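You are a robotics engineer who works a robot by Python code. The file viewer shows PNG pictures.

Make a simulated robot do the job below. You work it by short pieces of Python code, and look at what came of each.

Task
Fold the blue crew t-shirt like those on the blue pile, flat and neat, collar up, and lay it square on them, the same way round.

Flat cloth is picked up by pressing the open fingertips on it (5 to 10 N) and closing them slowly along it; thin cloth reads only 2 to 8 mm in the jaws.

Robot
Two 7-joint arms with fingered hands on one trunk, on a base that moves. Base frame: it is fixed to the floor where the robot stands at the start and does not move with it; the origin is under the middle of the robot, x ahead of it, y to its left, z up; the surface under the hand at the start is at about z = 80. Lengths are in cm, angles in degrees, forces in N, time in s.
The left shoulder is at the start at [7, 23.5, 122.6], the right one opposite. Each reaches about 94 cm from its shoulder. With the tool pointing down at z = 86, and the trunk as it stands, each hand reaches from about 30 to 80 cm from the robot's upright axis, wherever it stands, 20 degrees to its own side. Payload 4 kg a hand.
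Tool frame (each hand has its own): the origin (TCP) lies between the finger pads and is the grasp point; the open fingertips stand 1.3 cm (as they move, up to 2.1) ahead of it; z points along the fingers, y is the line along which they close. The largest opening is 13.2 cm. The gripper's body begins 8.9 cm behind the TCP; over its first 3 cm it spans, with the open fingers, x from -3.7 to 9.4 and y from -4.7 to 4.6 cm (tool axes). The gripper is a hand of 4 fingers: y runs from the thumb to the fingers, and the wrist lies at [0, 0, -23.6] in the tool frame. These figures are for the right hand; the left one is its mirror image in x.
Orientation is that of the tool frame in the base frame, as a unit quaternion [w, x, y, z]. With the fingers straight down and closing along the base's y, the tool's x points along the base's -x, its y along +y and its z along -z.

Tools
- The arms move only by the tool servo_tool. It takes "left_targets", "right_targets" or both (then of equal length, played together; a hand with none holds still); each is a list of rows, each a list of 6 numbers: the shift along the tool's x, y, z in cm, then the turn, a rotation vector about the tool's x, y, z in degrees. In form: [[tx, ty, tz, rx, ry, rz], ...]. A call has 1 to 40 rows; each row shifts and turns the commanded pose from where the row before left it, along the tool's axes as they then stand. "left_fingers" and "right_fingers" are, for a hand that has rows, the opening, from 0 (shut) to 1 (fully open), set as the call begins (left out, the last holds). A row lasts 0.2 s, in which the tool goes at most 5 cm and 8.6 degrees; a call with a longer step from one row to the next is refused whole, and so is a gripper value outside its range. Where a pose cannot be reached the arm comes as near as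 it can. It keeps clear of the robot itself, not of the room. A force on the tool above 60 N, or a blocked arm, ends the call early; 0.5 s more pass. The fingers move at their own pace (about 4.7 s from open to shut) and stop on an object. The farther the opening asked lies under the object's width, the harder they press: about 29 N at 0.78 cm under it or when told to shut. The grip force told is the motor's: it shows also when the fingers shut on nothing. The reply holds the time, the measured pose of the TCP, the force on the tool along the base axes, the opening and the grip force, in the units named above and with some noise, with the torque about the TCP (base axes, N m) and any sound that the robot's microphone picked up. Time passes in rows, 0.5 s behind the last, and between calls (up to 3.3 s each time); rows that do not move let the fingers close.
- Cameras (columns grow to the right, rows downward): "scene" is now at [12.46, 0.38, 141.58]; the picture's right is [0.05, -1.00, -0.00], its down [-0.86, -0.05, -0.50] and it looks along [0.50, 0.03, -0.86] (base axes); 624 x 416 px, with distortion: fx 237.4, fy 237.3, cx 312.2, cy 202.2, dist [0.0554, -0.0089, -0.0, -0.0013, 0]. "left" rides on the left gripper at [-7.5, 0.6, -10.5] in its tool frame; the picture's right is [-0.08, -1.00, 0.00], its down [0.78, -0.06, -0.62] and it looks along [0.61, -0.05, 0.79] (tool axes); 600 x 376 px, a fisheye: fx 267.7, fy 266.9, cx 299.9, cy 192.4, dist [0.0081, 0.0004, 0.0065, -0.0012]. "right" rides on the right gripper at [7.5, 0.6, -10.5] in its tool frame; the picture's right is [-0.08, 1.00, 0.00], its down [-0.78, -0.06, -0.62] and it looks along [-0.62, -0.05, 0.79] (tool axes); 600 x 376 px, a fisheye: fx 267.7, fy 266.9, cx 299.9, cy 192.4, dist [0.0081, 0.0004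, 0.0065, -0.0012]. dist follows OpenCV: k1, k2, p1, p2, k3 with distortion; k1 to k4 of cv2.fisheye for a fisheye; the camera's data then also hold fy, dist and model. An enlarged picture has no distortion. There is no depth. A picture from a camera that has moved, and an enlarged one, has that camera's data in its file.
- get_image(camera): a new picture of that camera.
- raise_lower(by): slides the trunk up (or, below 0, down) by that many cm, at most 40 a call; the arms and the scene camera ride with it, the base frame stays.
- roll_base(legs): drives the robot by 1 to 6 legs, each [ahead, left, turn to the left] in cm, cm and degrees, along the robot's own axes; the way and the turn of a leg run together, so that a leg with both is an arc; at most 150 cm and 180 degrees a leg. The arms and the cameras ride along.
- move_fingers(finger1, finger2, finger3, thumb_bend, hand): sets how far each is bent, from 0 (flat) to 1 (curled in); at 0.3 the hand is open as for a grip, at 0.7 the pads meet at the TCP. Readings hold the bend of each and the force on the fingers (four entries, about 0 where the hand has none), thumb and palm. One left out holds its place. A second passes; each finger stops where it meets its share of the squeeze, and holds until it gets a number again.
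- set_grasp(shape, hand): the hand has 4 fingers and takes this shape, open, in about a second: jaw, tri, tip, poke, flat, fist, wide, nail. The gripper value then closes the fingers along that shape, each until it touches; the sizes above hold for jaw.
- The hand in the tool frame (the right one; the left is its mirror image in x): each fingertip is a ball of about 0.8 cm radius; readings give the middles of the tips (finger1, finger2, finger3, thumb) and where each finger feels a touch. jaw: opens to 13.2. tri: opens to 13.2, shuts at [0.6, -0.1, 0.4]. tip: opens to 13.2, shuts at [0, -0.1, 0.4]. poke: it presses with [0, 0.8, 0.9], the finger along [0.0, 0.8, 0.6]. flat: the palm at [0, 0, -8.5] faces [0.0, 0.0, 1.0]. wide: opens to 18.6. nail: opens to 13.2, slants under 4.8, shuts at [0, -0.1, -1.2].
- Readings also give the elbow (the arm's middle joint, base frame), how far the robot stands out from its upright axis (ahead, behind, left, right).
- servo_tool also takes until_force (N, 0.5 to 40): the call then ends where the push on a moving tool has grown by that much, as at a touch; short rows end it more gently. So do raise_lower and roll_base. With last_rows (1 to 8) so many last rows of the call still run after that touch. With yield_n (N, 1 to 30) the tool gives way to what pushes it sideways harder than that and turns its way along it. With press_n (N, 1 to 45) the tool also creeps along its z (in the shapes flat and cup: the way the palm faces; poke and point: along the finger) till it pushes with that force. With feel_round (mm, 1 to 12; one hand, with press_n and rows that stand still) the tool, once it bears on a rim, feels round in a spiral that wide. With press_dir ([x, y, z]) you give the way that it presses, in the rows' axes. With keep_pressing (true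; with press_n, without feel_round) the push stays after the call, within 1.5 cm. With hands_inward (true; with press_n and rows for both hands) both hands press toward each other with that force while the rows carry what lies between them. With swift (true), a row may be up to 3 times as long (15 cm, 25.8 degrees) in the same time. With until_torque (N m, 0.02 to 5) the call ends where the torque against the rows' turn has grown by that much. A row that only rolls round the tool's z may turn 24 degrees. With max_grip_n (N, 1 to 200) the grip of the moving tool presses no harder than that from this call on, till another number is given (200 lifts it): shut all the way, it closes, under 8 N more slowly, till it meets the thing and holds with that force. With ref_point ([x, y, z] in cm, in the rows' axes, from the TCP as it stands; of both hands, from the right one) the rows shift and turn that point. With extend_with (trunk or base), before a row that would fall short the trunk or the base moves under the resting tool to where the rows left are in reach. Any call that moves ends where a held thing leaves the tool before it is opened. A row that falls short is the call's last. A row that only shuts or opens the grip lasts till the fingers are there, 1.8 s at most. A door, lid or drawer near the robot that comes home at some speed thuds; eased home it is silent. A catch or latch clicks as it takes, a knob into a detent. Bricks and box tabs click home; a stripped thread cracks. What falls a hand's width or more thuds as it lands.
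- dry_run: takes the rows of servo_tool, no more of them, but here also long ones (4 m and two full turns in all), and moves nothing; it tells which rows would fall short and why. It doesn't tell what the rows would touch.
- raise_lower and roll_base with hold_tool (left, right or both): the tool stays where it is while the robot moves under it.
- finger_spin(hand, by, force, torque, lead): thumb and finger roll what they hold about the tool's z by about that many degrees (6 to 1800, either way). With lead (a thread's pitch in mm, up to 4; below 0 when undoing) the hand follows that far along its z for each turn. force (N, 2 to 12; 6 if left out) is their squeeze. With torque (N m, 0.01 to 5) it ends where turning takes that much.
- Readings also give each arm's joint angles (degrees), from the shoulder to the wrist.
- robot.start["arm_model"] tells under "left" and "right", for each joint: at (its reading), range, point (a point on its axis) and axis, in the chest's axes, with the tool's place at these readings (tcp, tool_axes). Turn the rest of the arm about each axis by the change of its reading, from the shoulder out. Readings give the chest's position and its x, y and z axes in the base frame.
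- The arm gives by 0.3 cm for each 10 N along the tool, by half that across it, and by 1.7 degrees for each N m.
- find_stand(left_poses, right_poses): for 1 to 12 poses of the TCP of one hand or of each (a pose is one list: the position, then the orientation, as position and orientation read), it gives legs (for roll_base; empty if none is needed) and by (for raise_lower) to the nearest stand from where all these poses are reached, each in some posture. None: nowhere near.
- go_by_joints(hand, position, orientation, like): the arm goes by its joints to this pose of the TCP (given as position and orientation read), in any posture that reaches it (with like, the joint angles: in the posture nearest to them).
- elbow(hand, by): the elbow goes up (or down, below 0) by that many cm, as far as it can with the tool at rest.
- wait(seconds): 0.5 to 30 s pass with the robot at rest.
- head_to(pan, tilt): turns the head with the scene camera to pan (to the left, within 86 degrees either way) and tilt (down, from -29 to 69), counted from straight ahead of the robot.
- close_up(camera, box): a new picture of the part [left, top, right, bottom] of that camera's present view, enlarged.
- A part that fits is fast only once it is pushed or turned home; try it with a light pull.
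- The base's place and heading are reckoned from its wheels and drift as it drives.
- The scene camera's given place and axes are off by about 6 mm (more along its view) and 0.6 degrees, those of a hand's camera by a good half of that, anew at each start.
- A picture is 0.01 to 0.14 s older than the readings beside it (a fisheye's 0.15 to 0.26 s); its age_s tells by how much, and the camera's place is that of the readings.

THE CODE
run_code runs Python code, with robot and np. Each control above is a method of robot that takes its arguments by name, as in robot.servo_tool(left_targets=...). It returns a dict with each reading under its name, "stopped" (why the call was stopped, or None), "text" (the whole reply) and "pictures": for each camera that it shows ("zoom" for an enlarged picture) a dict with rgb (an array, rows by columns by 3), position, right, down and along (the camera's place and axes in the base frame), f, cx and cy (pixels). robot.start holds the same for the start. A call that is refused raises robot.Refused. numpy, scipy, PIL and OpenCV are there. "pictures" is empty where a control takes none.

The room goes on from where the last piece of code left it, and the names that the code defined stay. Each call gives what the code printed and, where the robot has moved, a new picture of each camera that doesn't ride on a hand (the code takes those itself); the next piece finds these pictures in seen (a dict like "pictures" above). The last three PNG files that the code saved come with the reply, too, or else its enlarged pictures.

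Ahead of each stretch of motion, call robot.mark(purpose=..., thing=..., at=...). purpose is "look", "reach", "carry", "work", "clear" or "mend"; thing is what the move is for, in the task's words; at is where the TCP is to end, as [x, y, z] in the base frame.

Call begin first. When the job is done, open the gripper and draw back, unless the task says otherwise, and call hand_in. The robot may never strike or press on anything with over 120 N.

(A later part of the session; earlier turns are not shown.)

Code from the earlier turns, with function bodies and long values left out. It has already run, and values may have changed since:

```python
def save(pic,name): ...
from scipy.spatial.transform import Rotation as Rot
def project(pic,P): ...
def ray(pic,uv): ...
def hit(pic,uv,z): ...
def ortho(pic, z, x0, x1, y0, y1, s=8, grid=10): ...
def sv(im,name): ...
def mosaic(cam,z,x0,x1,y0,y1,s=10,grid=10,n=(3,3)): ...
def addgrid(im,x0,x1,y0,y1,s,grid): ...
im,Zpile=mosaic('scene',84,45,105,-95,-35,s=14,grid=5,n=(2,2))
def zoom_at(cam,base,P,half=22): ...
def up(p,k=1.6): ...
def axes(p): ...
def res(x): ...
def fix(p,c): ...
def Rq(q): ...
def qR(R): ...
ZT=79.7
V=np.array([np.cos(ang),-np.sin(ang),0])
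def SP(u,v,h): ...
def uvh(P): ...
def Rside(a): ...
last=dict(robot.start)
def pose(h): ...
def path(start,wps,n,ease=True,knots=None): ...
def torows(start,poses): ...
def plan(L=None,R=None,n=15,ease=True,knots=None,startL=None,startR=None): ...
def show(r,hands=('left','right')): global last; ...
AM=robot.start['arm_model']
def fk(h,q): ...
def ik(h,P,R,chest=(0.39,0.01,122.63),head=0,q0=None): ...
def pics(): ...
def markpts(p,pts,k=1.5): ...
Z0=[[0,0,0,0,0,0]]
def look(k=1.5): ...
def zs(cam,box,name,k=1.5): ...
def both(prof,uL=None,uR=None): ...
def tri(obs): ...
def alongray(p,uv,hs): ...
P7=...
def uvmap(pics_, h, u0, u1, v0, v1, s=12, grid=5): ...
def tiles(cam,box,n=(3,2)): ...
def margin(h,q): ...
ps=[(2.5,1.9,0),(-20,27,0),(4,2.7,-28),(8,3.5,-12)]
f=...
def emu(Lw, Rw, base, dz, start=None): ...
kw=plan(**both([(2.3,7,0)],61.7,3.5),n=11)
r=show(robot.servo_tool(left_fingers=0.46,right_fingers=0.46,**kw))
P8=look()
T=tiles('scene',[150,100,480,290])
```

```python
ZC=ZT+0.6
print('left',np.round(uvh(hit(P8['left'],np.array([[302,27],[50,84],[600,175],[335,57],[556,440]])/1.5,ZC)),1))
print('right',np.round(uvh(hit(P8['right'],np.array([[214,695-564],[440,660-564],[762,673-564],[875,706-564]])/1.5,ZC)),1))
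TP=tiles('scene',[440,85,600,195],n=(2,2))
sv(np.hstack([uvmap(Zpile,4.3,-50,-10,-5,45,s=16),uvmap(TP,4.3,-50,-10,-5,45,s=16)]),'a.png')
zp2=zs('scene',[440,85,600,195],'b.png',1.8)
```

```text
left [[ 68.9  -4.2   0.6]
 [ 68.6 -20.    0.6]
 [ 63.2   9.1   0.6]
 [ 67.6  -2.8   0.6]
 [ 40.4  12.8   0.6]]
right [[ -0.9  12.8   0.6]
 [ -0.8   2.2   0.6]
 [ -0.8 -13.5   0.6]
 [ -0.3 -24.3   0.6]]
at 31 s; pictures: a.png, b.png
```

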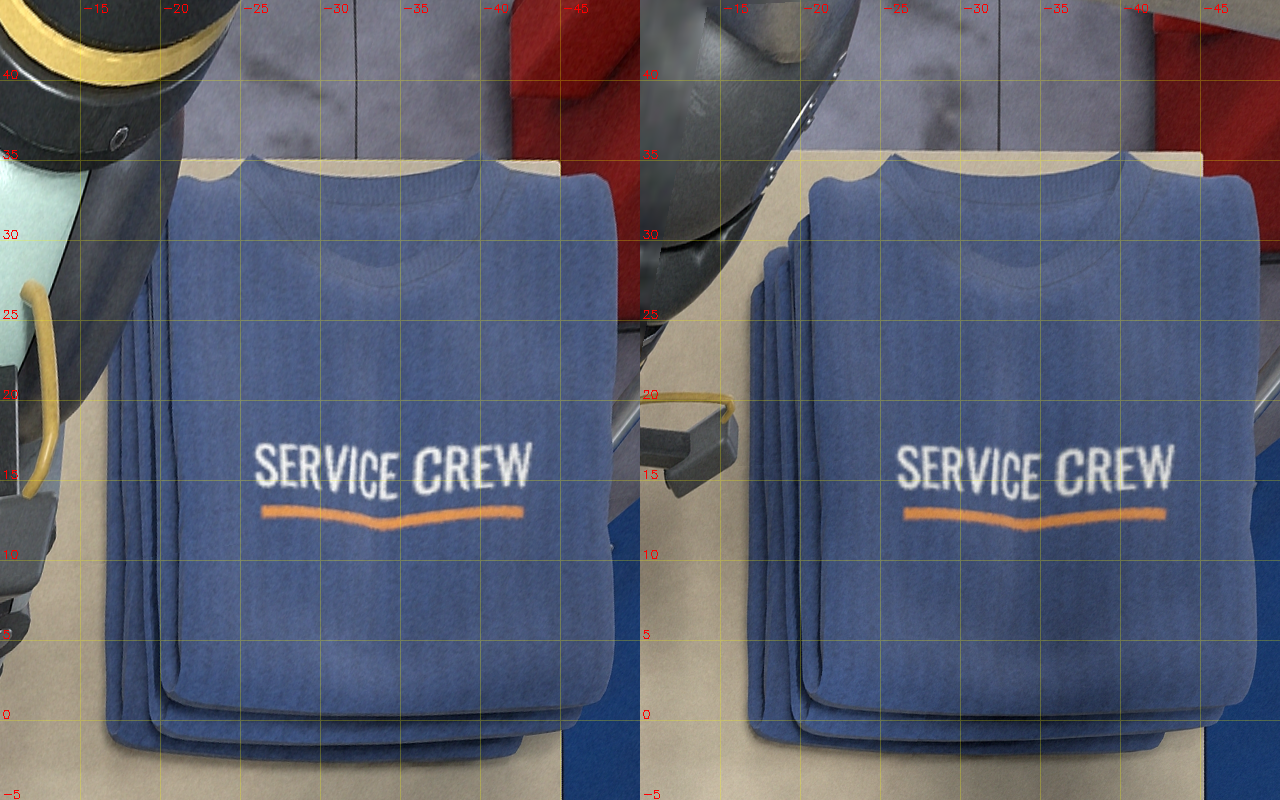

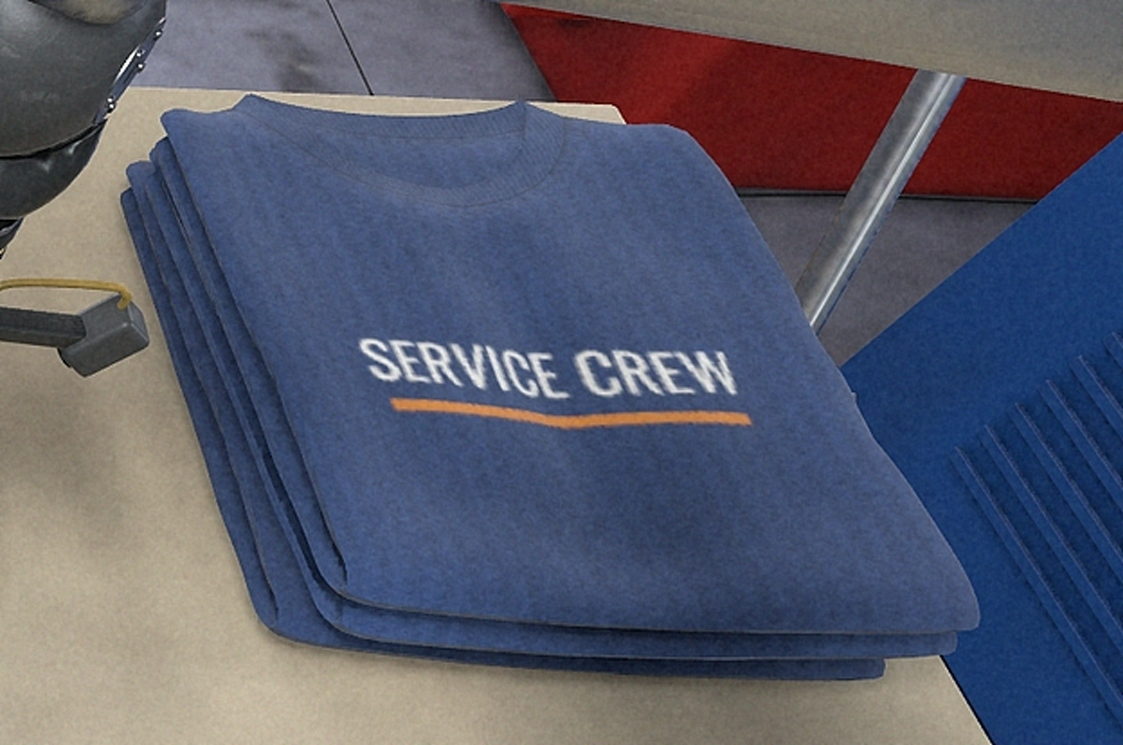

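```python
uL2,uR2=61.2,3.2
kw=plan(L=[(SP(uL2,2.3,2.4),Rside(-1))],R=[(SP(uR2,2.3,2.2),Rside(-1))],n=5)
r=show(robot.servo_tool(**kw))
r=show(robot.servo_tool(left_targets=Z0*5,right_targets=Z0*5,press_n=8)); print(r['left_torque'],r['right_torque'])
if r['left_ft_force'][2]>5 and r['right_ft_force'][2]>5:
    r=show(robot.servo_tool(left_targets=Z0*14,right_targets=Z0*14,left_fingers=0,right_fingers=0,press_n=8))
P9=look(); zs('right',[200,60,400,220],'b.png')
T=tiles('scene',[150,100,480,290]); sv(uvmap(T,0.8,-8,78,-34,32,s=14),'c.png')
```

```text
t 32.7 stopped None
left pos [69.68, 29.03, 82.19] uvh [61.2  2.3  2.5] F [-0.1, 0.0, -0.2] w 6.02 grip 0.0 ff [0.0, 0.1, 0.1, 0.0, 0.0, 0.0] q [97.2, 39.8, -121.1, 75.6, -66.3, 12.2, -53.3]
right pos [64.43, -28.76, 81.9] uvh [3.2 2.3 2.2] F [0.2, 0.1, 0.2] w 5.97 grip 0.1 ff [0.1, 0.0, 0.0, 0.0, 0.0, 0.0] q [96.5, 30.4, -119.6, 79.4, -65.8, 10.5, -40.3]
t 34.2 stopped None
left pos [69.74, 29.08, 81.72] uvh [61.2  2.3  2. ] F [-1.7, 0.6, 8.1] w 6.05 grip 0.0 ff [0.1, 0.1, 0.0, 0.1, 0.0, 0.0] q [96.4, 39.5, -121.1, 74.9, -65.6, 12.0, -53.5]
right pos [64.52, -28.72, 81.55] uvh [3.2 2.4 1.8] F [0.1, -0.9, 9.3] w 6.02 grip 0.1 ff [0.1, 0.1, 0.0, 0.1, 0.1, 0.0] q [95.9, 30.1, -119.6, 78.8, -65.3, 10.0, -40.3]
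[0.0, -0.1, 0.0] [-0.07, -0.07, -0.01]
t 40.5 stopped None
left pos [69.78, 28.97, 81.79] uvh [61.1  2.4  2.1] F [0.9, -1.1, 9.4] w 0.0 grip 29.5 ff [0.1, 0.0, 0.1, 0.1, 0.0, 0.0] q [96.5, 39.6, -121.0, 75.0, -65.6, 12.0, -53.6]
right pos [64.55, -28.66, 81.61] uvh [3.3 2.4 1.9] F [0.2, 0.9, 7.2] w 0.0 grip 28.7 ff [0.0, 0.0, 0.0, 0.0, 0.0, 0.0] q [95.9, 30.1, -119.5, 78.6, -65.4, 10.4, -40.7]
at 41 s; pictures: scene, a.png, b.png, c.png
```

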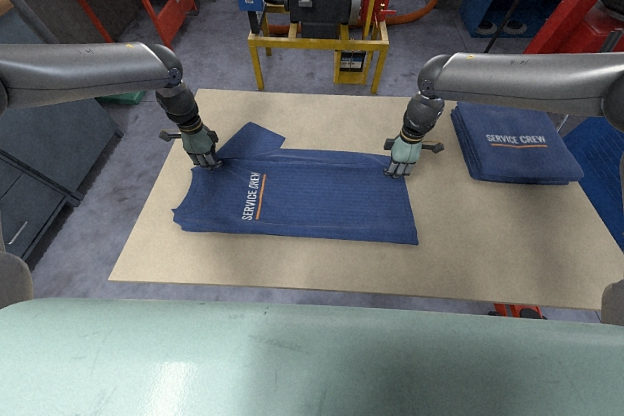

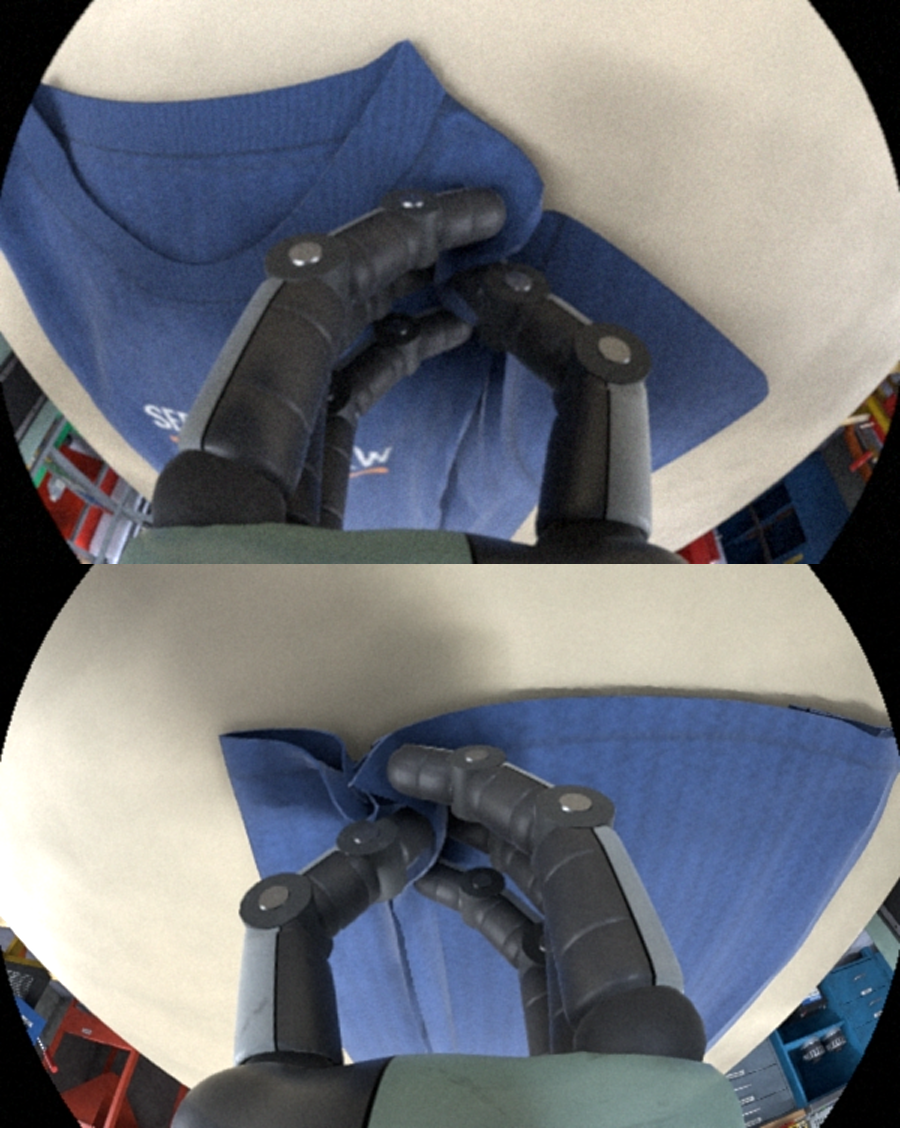

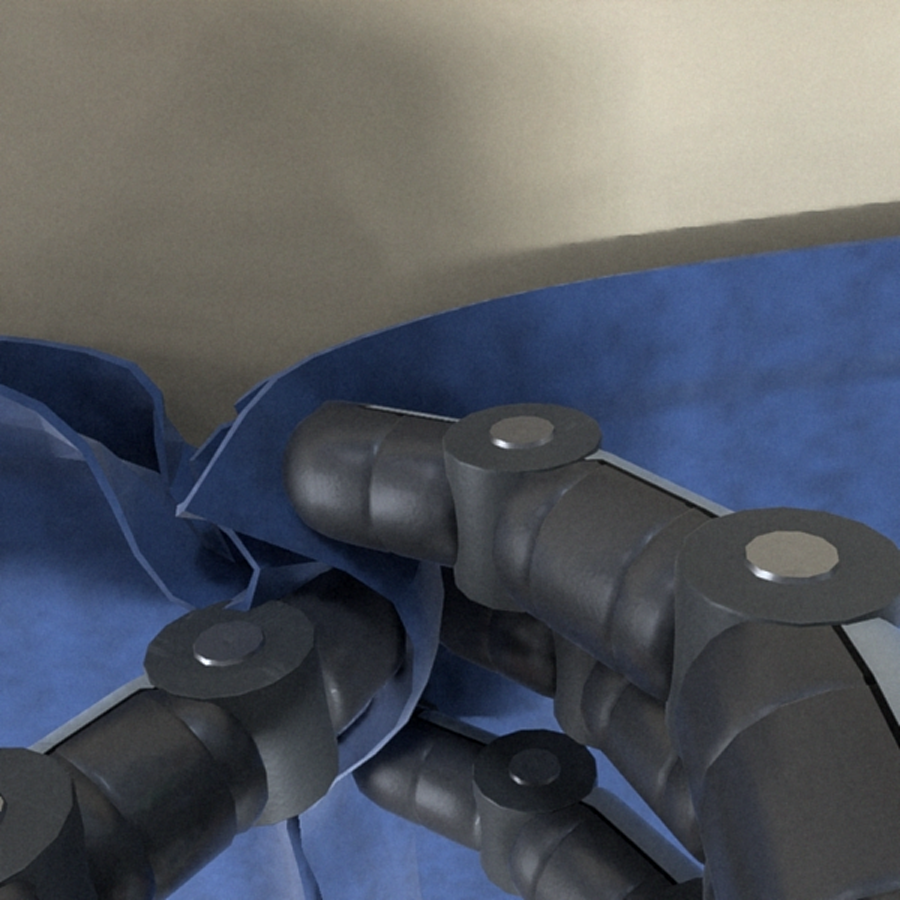

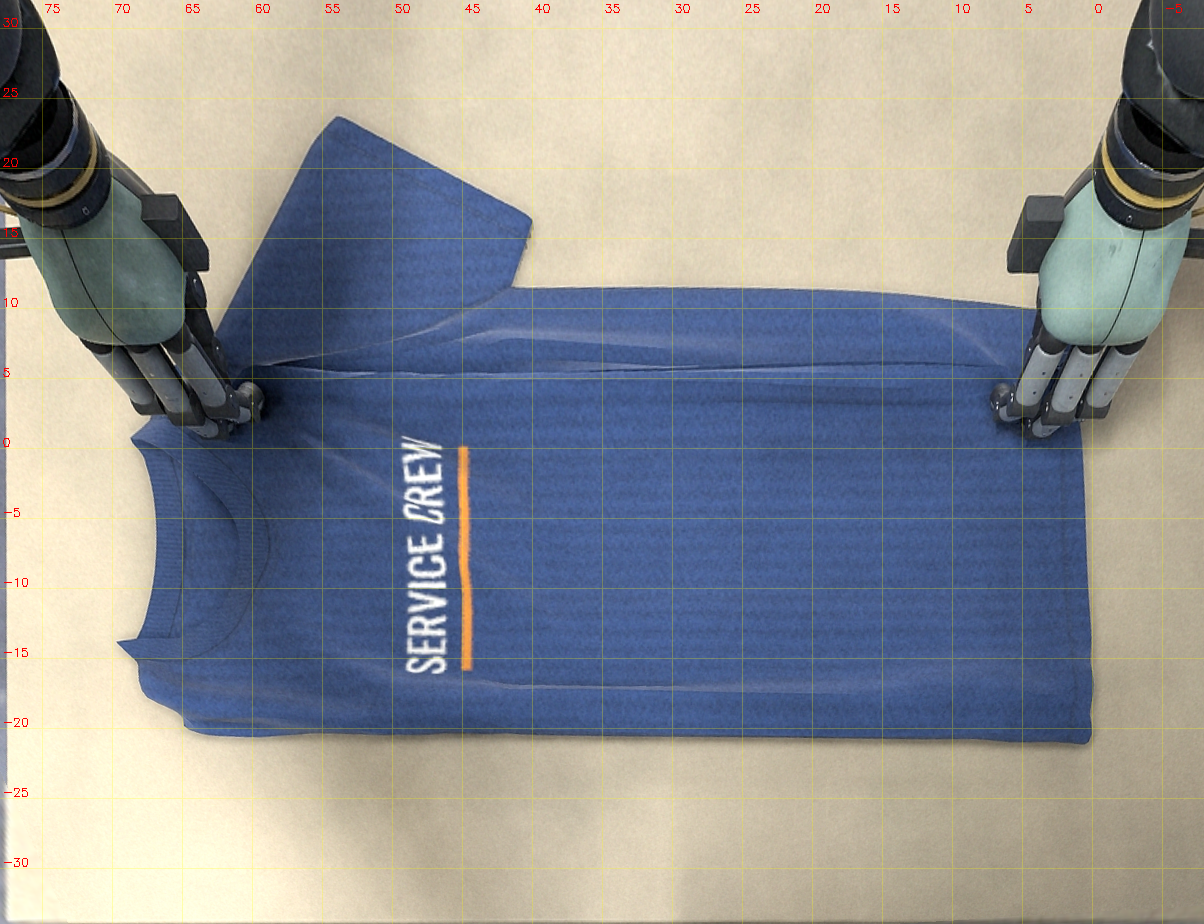

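```python
robot.mark(purpose='work',thing='blue crew t-shirt, fold the far side under',at=[float(v) for v in SP(uL2,3,2.7)])
kw=plan(L=[(SP(uL2+0.05,1.6,4.2),Rside(-1)),(SP(uL2+0.15,-2,9.5),Rside(-1))],R=[(SP(uR2-0.05,1.6,4),Rside(-1)),(SP(uR2-0.15,-2,9.3),Rside(-1))],n=8)
r=show(robot.servo_tool(**kw))
P10=look(); zs('right',[150,40,410,260],'b.png'); zs('scene',[130,90,470,280],'c.png',1.8);
```

```text
t 42.6 stopped None
left pos [65.36, 29.61, 88.75] uvh [61.4 -2.1  9. ] F [-0.6, -2.1, -0.6] w 0.0 grip 28.6 ff [0.0, 0.0, 0.1, 0.0, 0.0, 0.1] q [105.2, 48.4, -118.1, 91.0, -74.0, 10.2, -48.6]
right pos [60.02, -28.5, 88.58] uvh [ 3.  -2.1  8.9] F [0.1, 1.7, -0.6] w 0.0 grip 29.5 ff [0.0, 0.0, 0.0, 0.0, 0.0, 0.1] q [103.5, 38.0, -115.5, 94.2, -72.8, 10.6, -34.3]
at 43 s; pictures: scene, a.png, b.png, c.png
```

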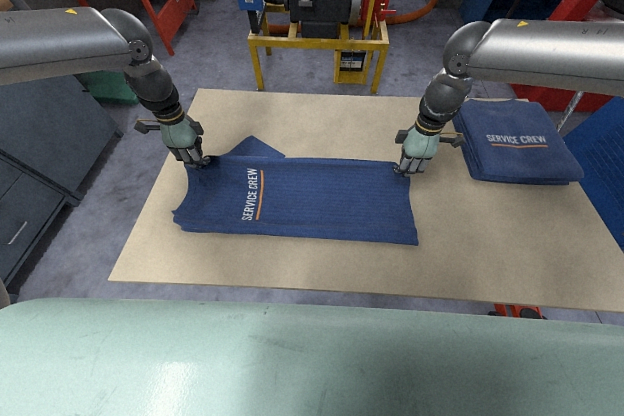

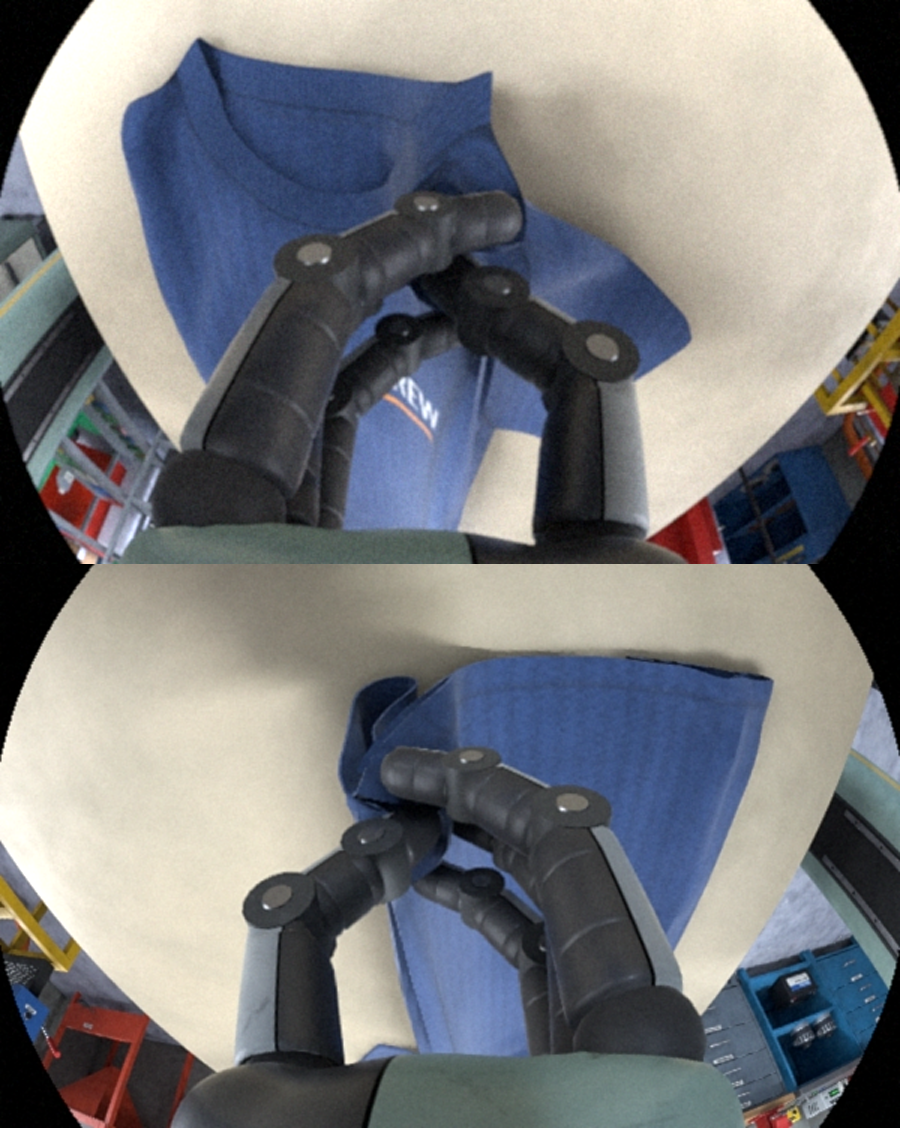

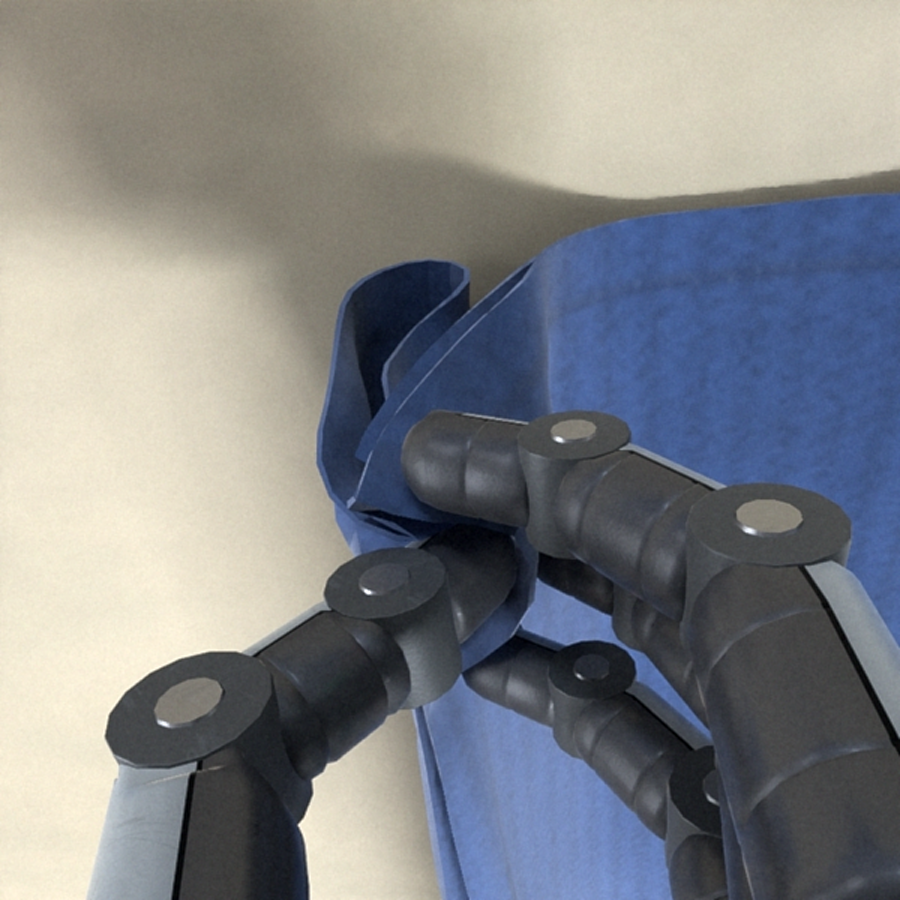

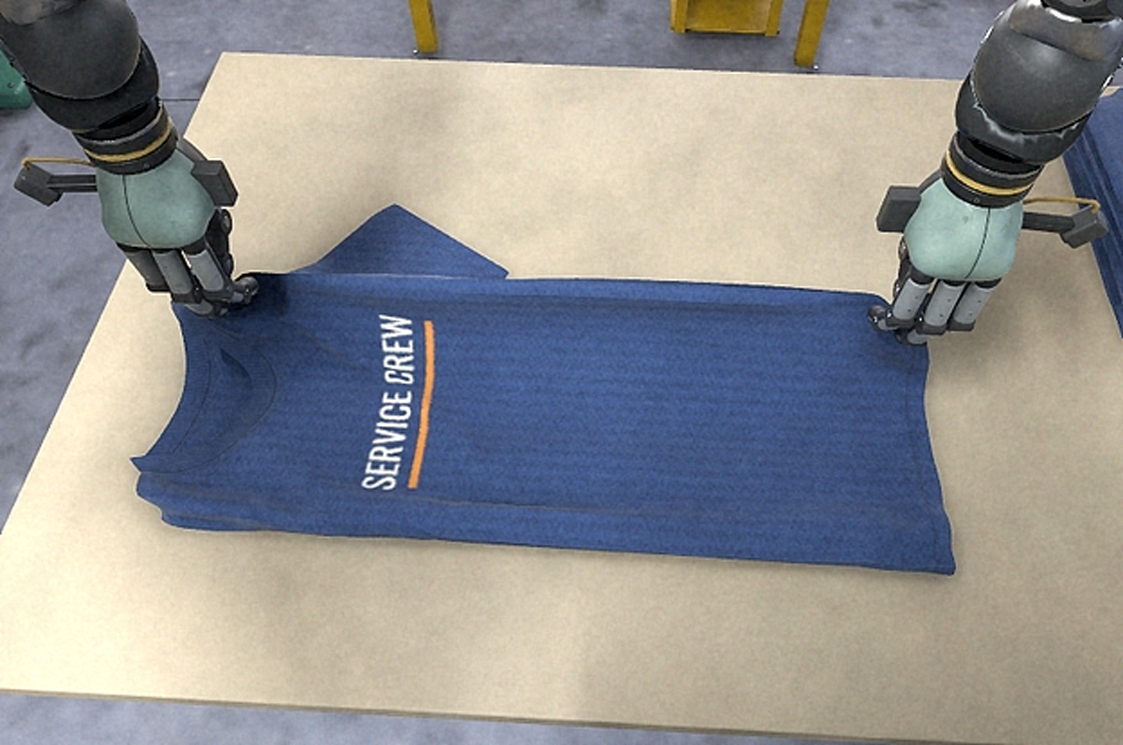

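```python
uL1,uR1=61.4,3.0
kw=plan(**both([(-8,17,-2),(-14.5,23,-3),(-20,27,-3)]),n=15)
d=robot.dry_run(**kw); print(d['text'][:300])
if 'short' not in d['text']:
    r=show(robot.servo_tool(**kw))
    P11=look(); zs('scene',[90,90,520,300],'c.png',1.8);
```

```text
every row is in reach
left fingertips at the last pose, as now bent (base frame): [[49.2, 33.3, 106.9], [46.5, 31.3, 106.0], [48.1, 28.8, 106.6], [47.9, 31.2, 106.7]]
right fingertips at the last pose, as now bent (base frame): [[43.0, -29.4, 106.8], [41.4, -26.9, 105.9], [43.0, -24.7, 106.4], [43.2
t 46.2 stopped None
left pos [47.59, 31.14, 106.8] uvh [ 61.3 -19.9  27.1] F [-0.1, -1.6, -0.7] w 0.0 grip 29.4 ff [0.0, 0.1, 0.1, 0.0, 0.0, 0.0] q [157.3, 60.0, -140.5, 129.0, -83.8, 31.8, -34.3]
right pos [42.16, -26.89, 106.63] uvh [  3.  -20.   26.9] F [0.3, 1.8, -0.4] w 0.0 grip 28.7 ff [0.1, 0.0, 0.1, 0.0, 0.0, 0.1] q [144.8, 49.9, -123.4, 134.3, -75.3, 33.8, -12.0]
at 47 s; pictures: scene, a.png, c.png
```

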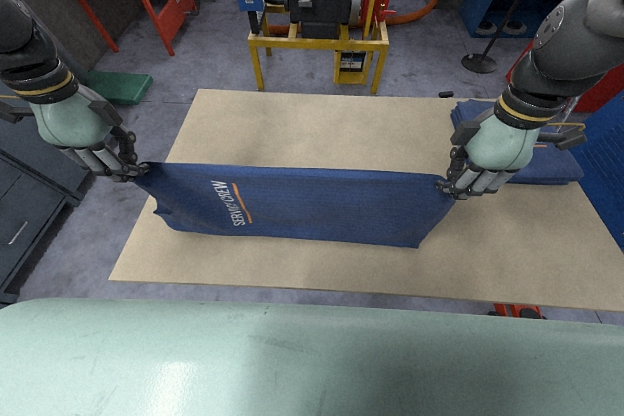

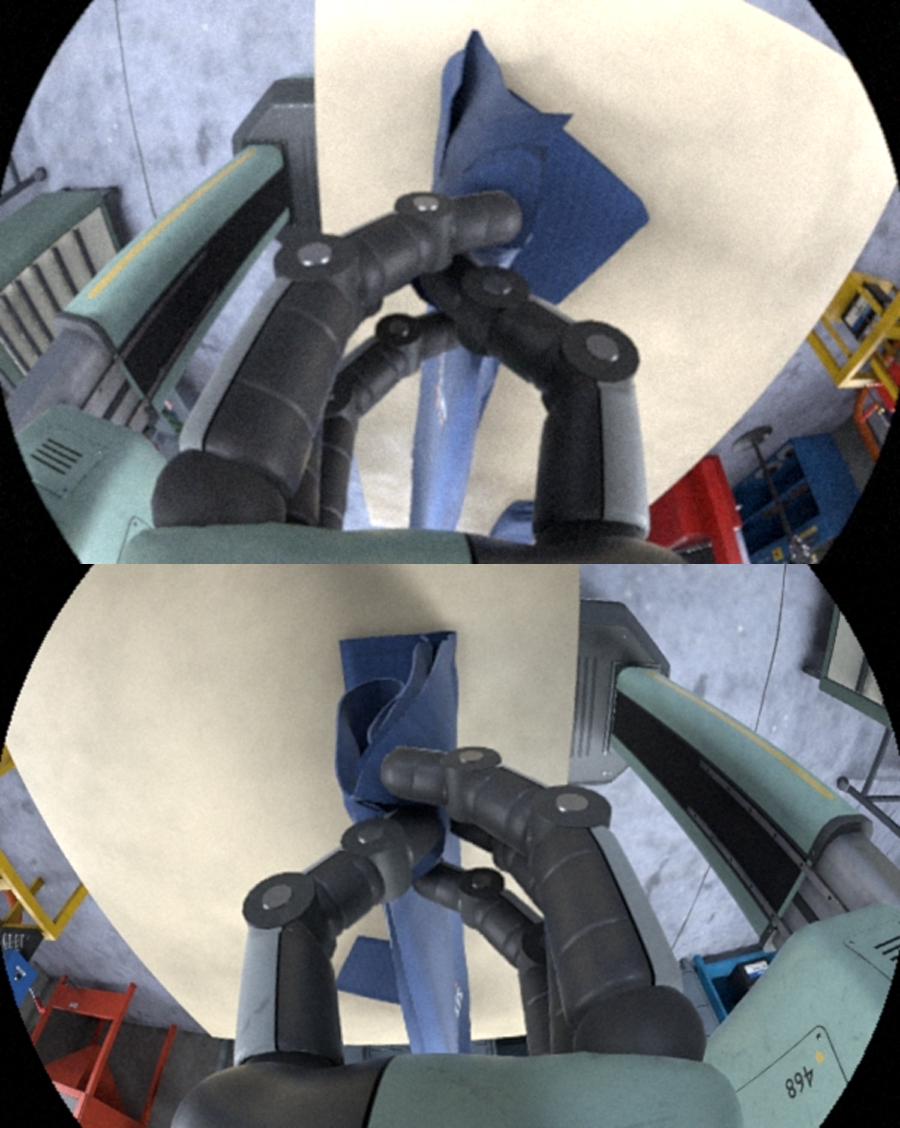

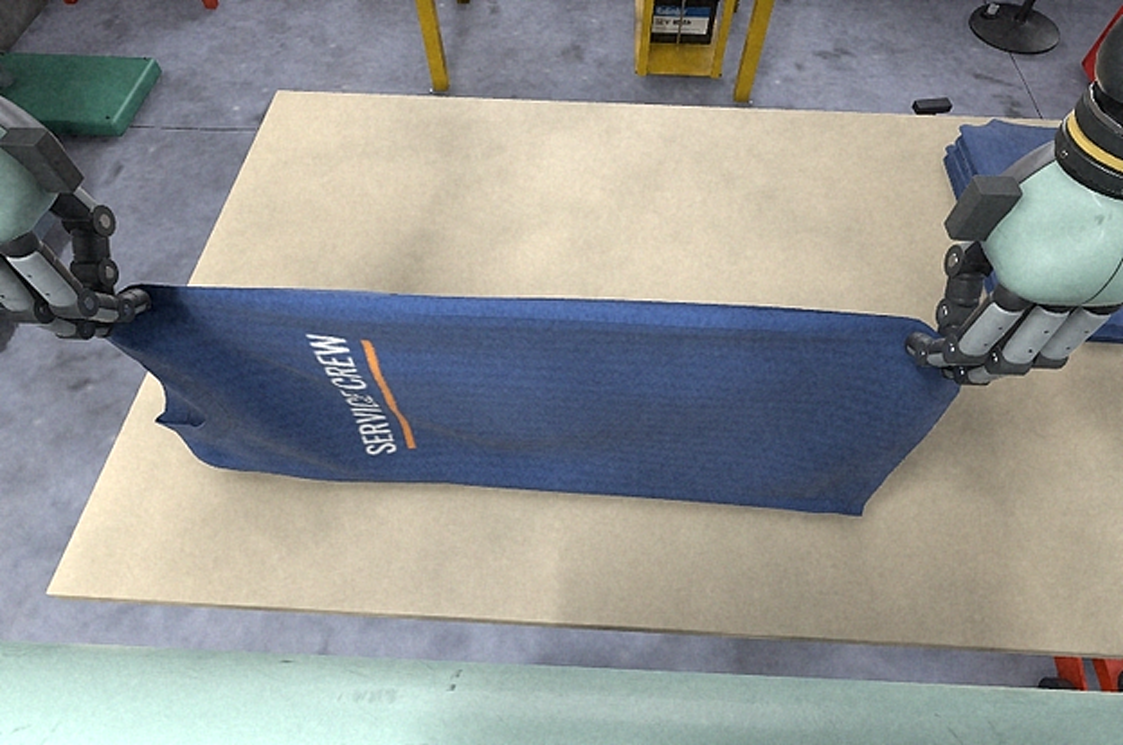

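```python
a=zs('left',[270,10,450,260],'a.png'); b=zs('right',[200,30,330,170],'b.png'); c=zs('right',[200,210,340,330],'c.png')
print('left',np.round(uvh(hit(P11['left'],np.array([[648,216],[556,303],[445,62]])/1.5,ZT+.6)),1))
print('right',np.round(uvh(hit(P11['right'],np.array([[340,640-564],[456,632-564],[337,988-564],[357,937-564]])/1.5,ZT+.6)),1))
print('scene',np.round(uvh(hit(P11['scene'],np.array([[418,247],[300,239],[235,236],[175,230]]),ZT+1)),1))
```

```text
left [[ 52.4   0.7   0.6]
 [ 39.4  -6.9   0.6]
 [ 65.1 -22.1   0.6]]
right [[ -0.6 -11.9   0.6]
 [ -0.1 -22.2   0.6]
 [ 51.1   1.    0.6]
 [ 38.   -5.7   0.6]]
scene [[  0.5 -21.7   1. ]
 [ 31.9 -21.3   1. ]
 [ 49.7 -21.3   1. ]
 [ 66.2 -20.4   1. ]]
at 48 s; pictures: a.png, b.png, c.png
```

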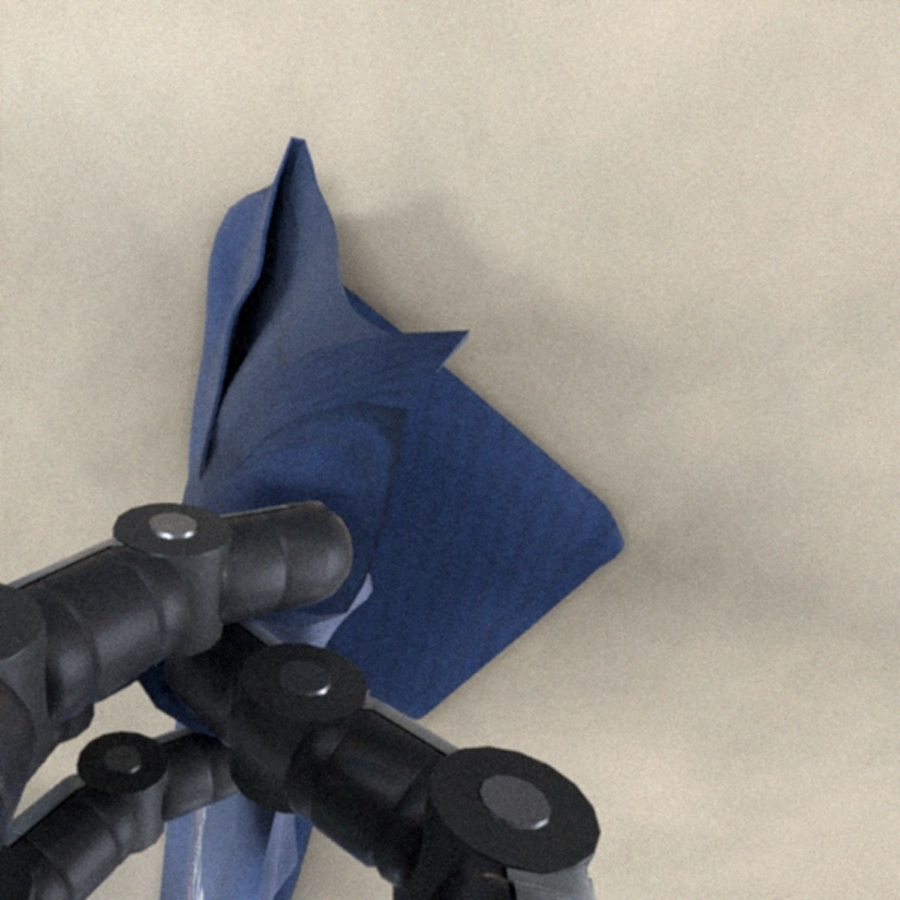

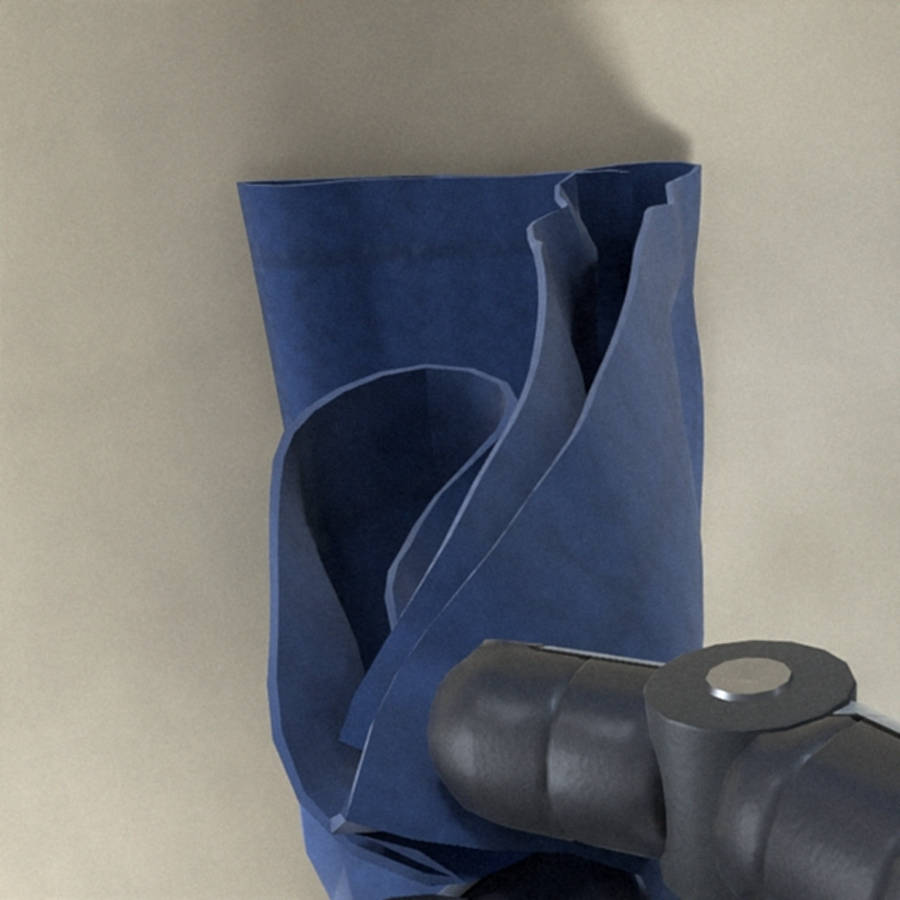

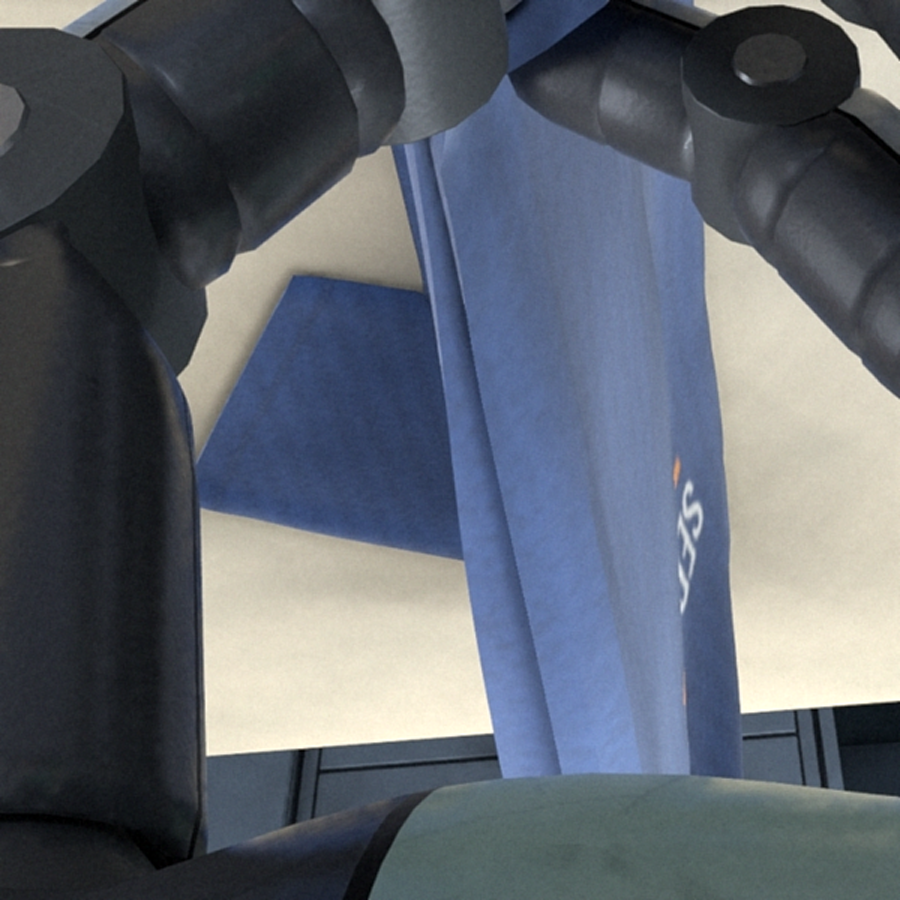

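```python
prof=[(-20,24.5,-4),(-19.2,22,-5),(-16,19,-7),(-11,14.3,-10),(-6.2,9.5,-13),(-2.5,6.3,-16),(1,3.9,-17),(4.0,2.6,-17)]
kw=plan(**both(prof),n=20)
d=robot.dry_run(**kw); print(d['text'][:300])
if 'short' not in d['text']:
    r=show(robot.servo_tool(**kw))
    P12=look(); zs('right',[150,40,410,260],'b.png')
    T=tiles('scene',[150,100,480,290]); sv(uvmap(T,1.0,-8,78,-30,20,s=14),'c.png')
```

```text
every row is in reach
left fingertips at the last pose, as now bent (base frame): [[72.9, 31.4, 82.0], [70.2, 29.4, 81.7], [71.8, 26.9, 81.9], [71.6, 29.3, 82.1]]
right fingertips at the last pose, as now bent (base frame): [[66.8, -31.8, 82.1], [65.2, -29.3, 81.8], [66.9, -27.2, 81.8], [67.0, -29.5
t 52.5 stopped None
left pos [71.5, 29.19, 82.29] uvh [61.5  4.1  2.6] F [-0.4, -1.9, 0.4] w 0.0 grip 29.2 ff [0.1, 0.1, 0.0, 0.0, 0.0, 0.0] q [89.1, 12.4, -144.2, 29.1, -77.8, 51.4, -75.3]
right pos [66.13, -29.38, 82.29] uvh [2.7 4.1 2.6] F [-0.3, 2.3, 1.8] w 0.0 grip 28.8 ff [0.1, 0.1, 0.1, 0.0, 0.0, 0.0] q [94.8, 8.7, -142.4, 45.1, -68.6, 49.0, -53.7]
at 53 s; pictures: scene, a.png, b.png, c.png
```

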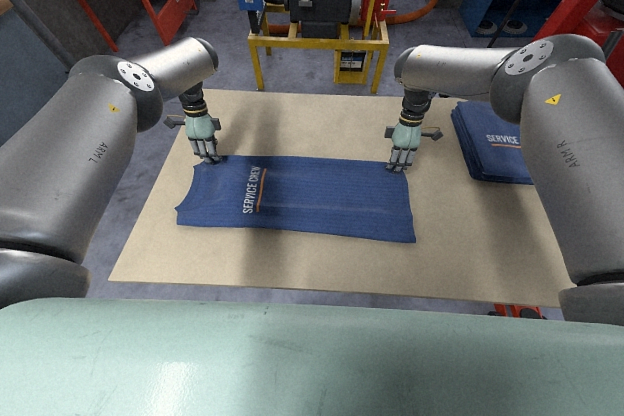

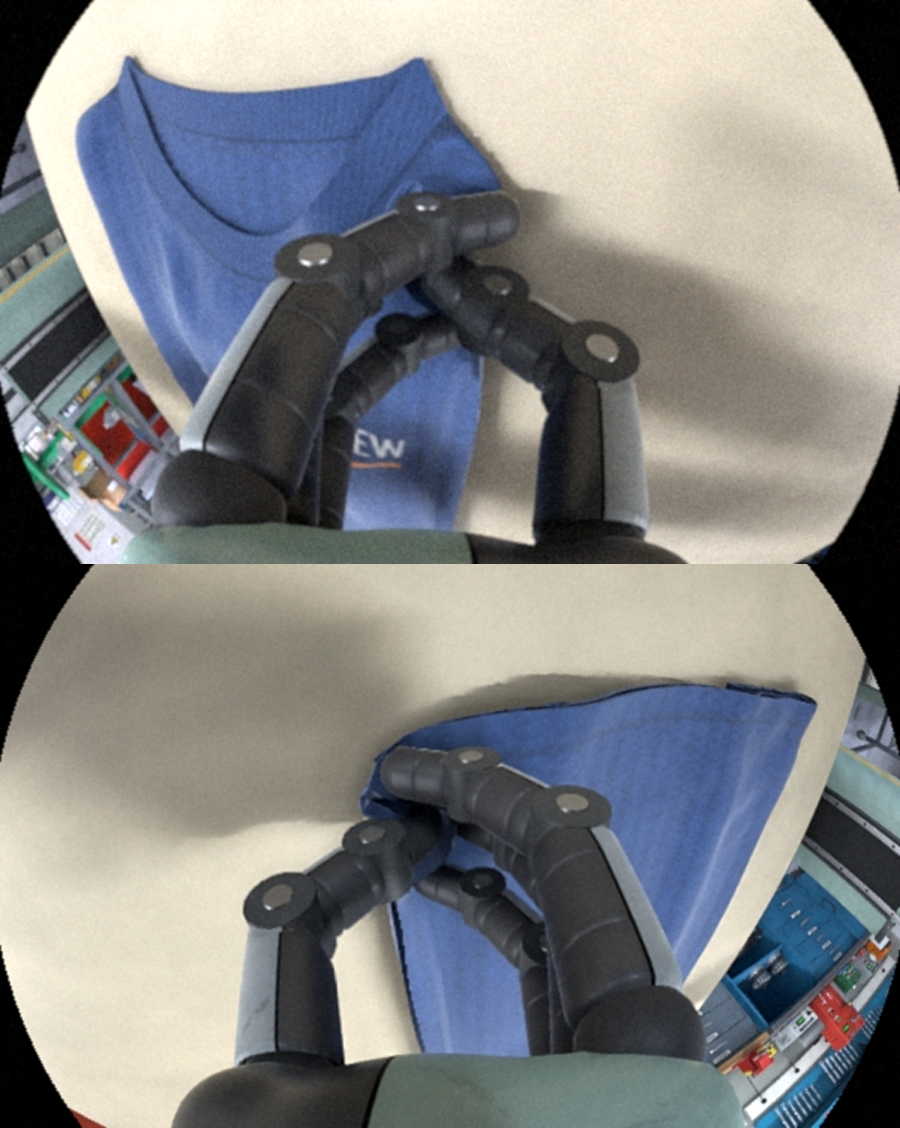

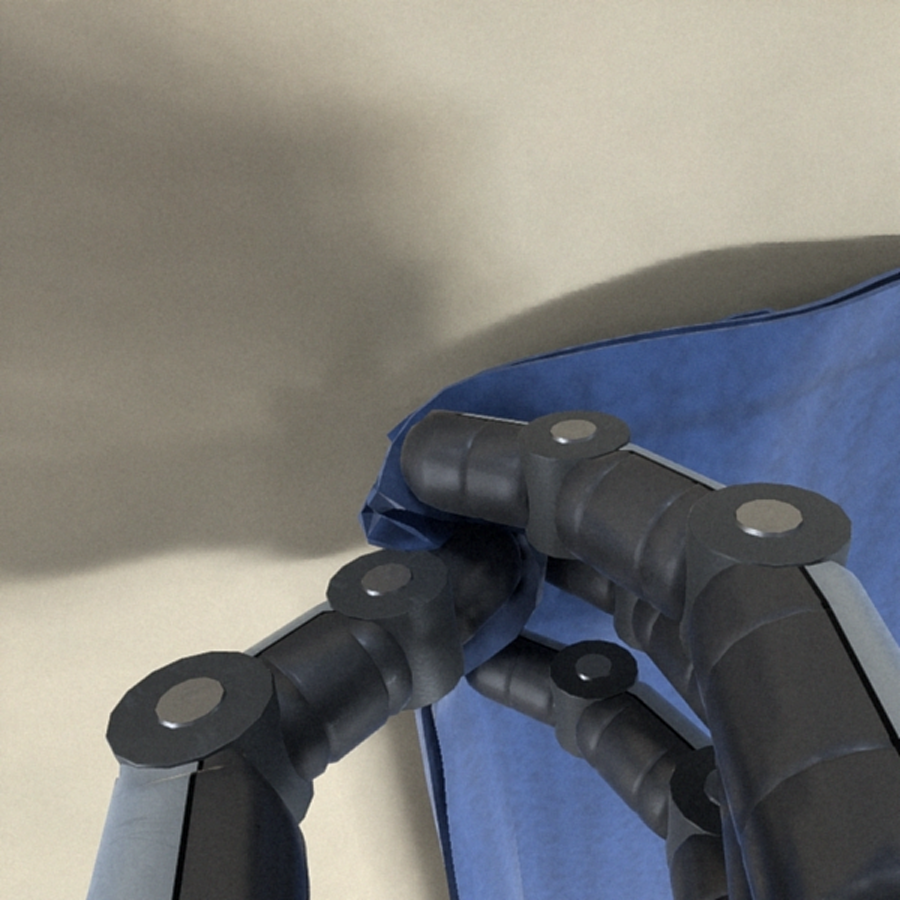

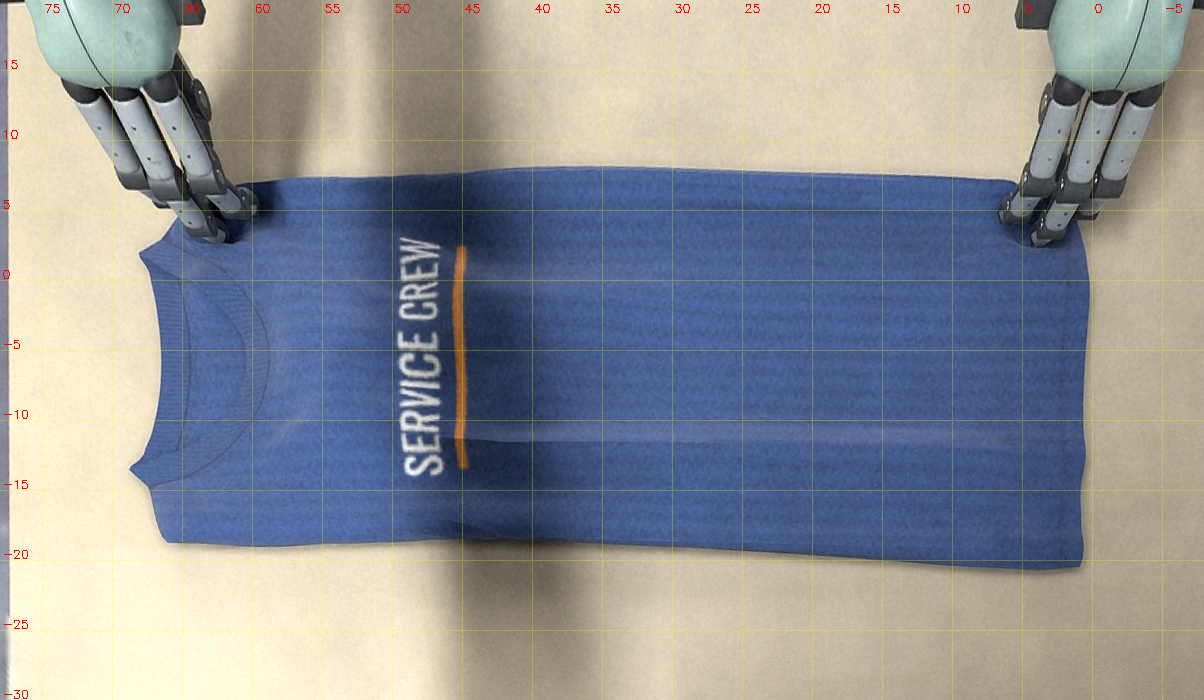

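```python
prof=[(4.3,2.8,-15),(6.0,3.0,-10),(8.6,3.2,-3),(9.5,6,0),(8,10,0)]
kw=plan(**both(prof,61.5,2.8),n=15,ease=False,knots=np.array([0,4,7,10,12.5,15])/15)
d=robot.dry_run(**kw); print(d['text'][:300])
if 'short' not in d['text']:
    robot.mark(purpose='clear',thing='blue crew t-shirt, far fold',at=[float(v) for v in SP(61.5,8,10)])
    r=show(robot.servo_tool(left_fingers=0.35,right_fingers=0.35,**kw))
    P13=look(); zs('right',[250,30,530,200],'b.png')
    T13=tiles('scene',[150,100,480,290]); sv(uvmap(T13,1.0,-8,78,-30,20,s=14),'c.png')
```

```text
every row is in reach
left fingertips at the last pose, as now bent (base frame): [[77.0, 31.0, 89.9], [74.3, 29.0, 88.8], [75.7, 26.5, 89.5], [75.6, 28.9, 89.6]]
right fingertips at the last pose, as now bent (base frame): [[70.8, -32.0, 89.8], [69.2, -29.5, 88.9], [70.9, -27.4, 89.4], [71.0, -29.7
t 56.0 stopped None
left pos [75.23, 28.89, 89.63] uvh [61.6  7.8  9.9] F [0.0, -0.6, -0.3] w 4.75 grip 0.2 ff [0.1, 0.0, 0.0, 0.0, 0.1, 0.0] q [103.5, 31.8, -124.4, 62.0, -70.9, 22.4, -59.8]
right pos [69.93, -29.59, 89.62] uvh [2.8 7.9 9.9] F [-0.1, 0.5, 0.0] w 4.64 grip 0.0 ff [0.1, 0.1, 0.0, 0.1, 0.0, 0.0] q [103.4, 24.3, -122.1, 67.0, -69.9, 21.2, -46.8]
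at 56 s; pictures: scene, a.png, b.png, c.png
```

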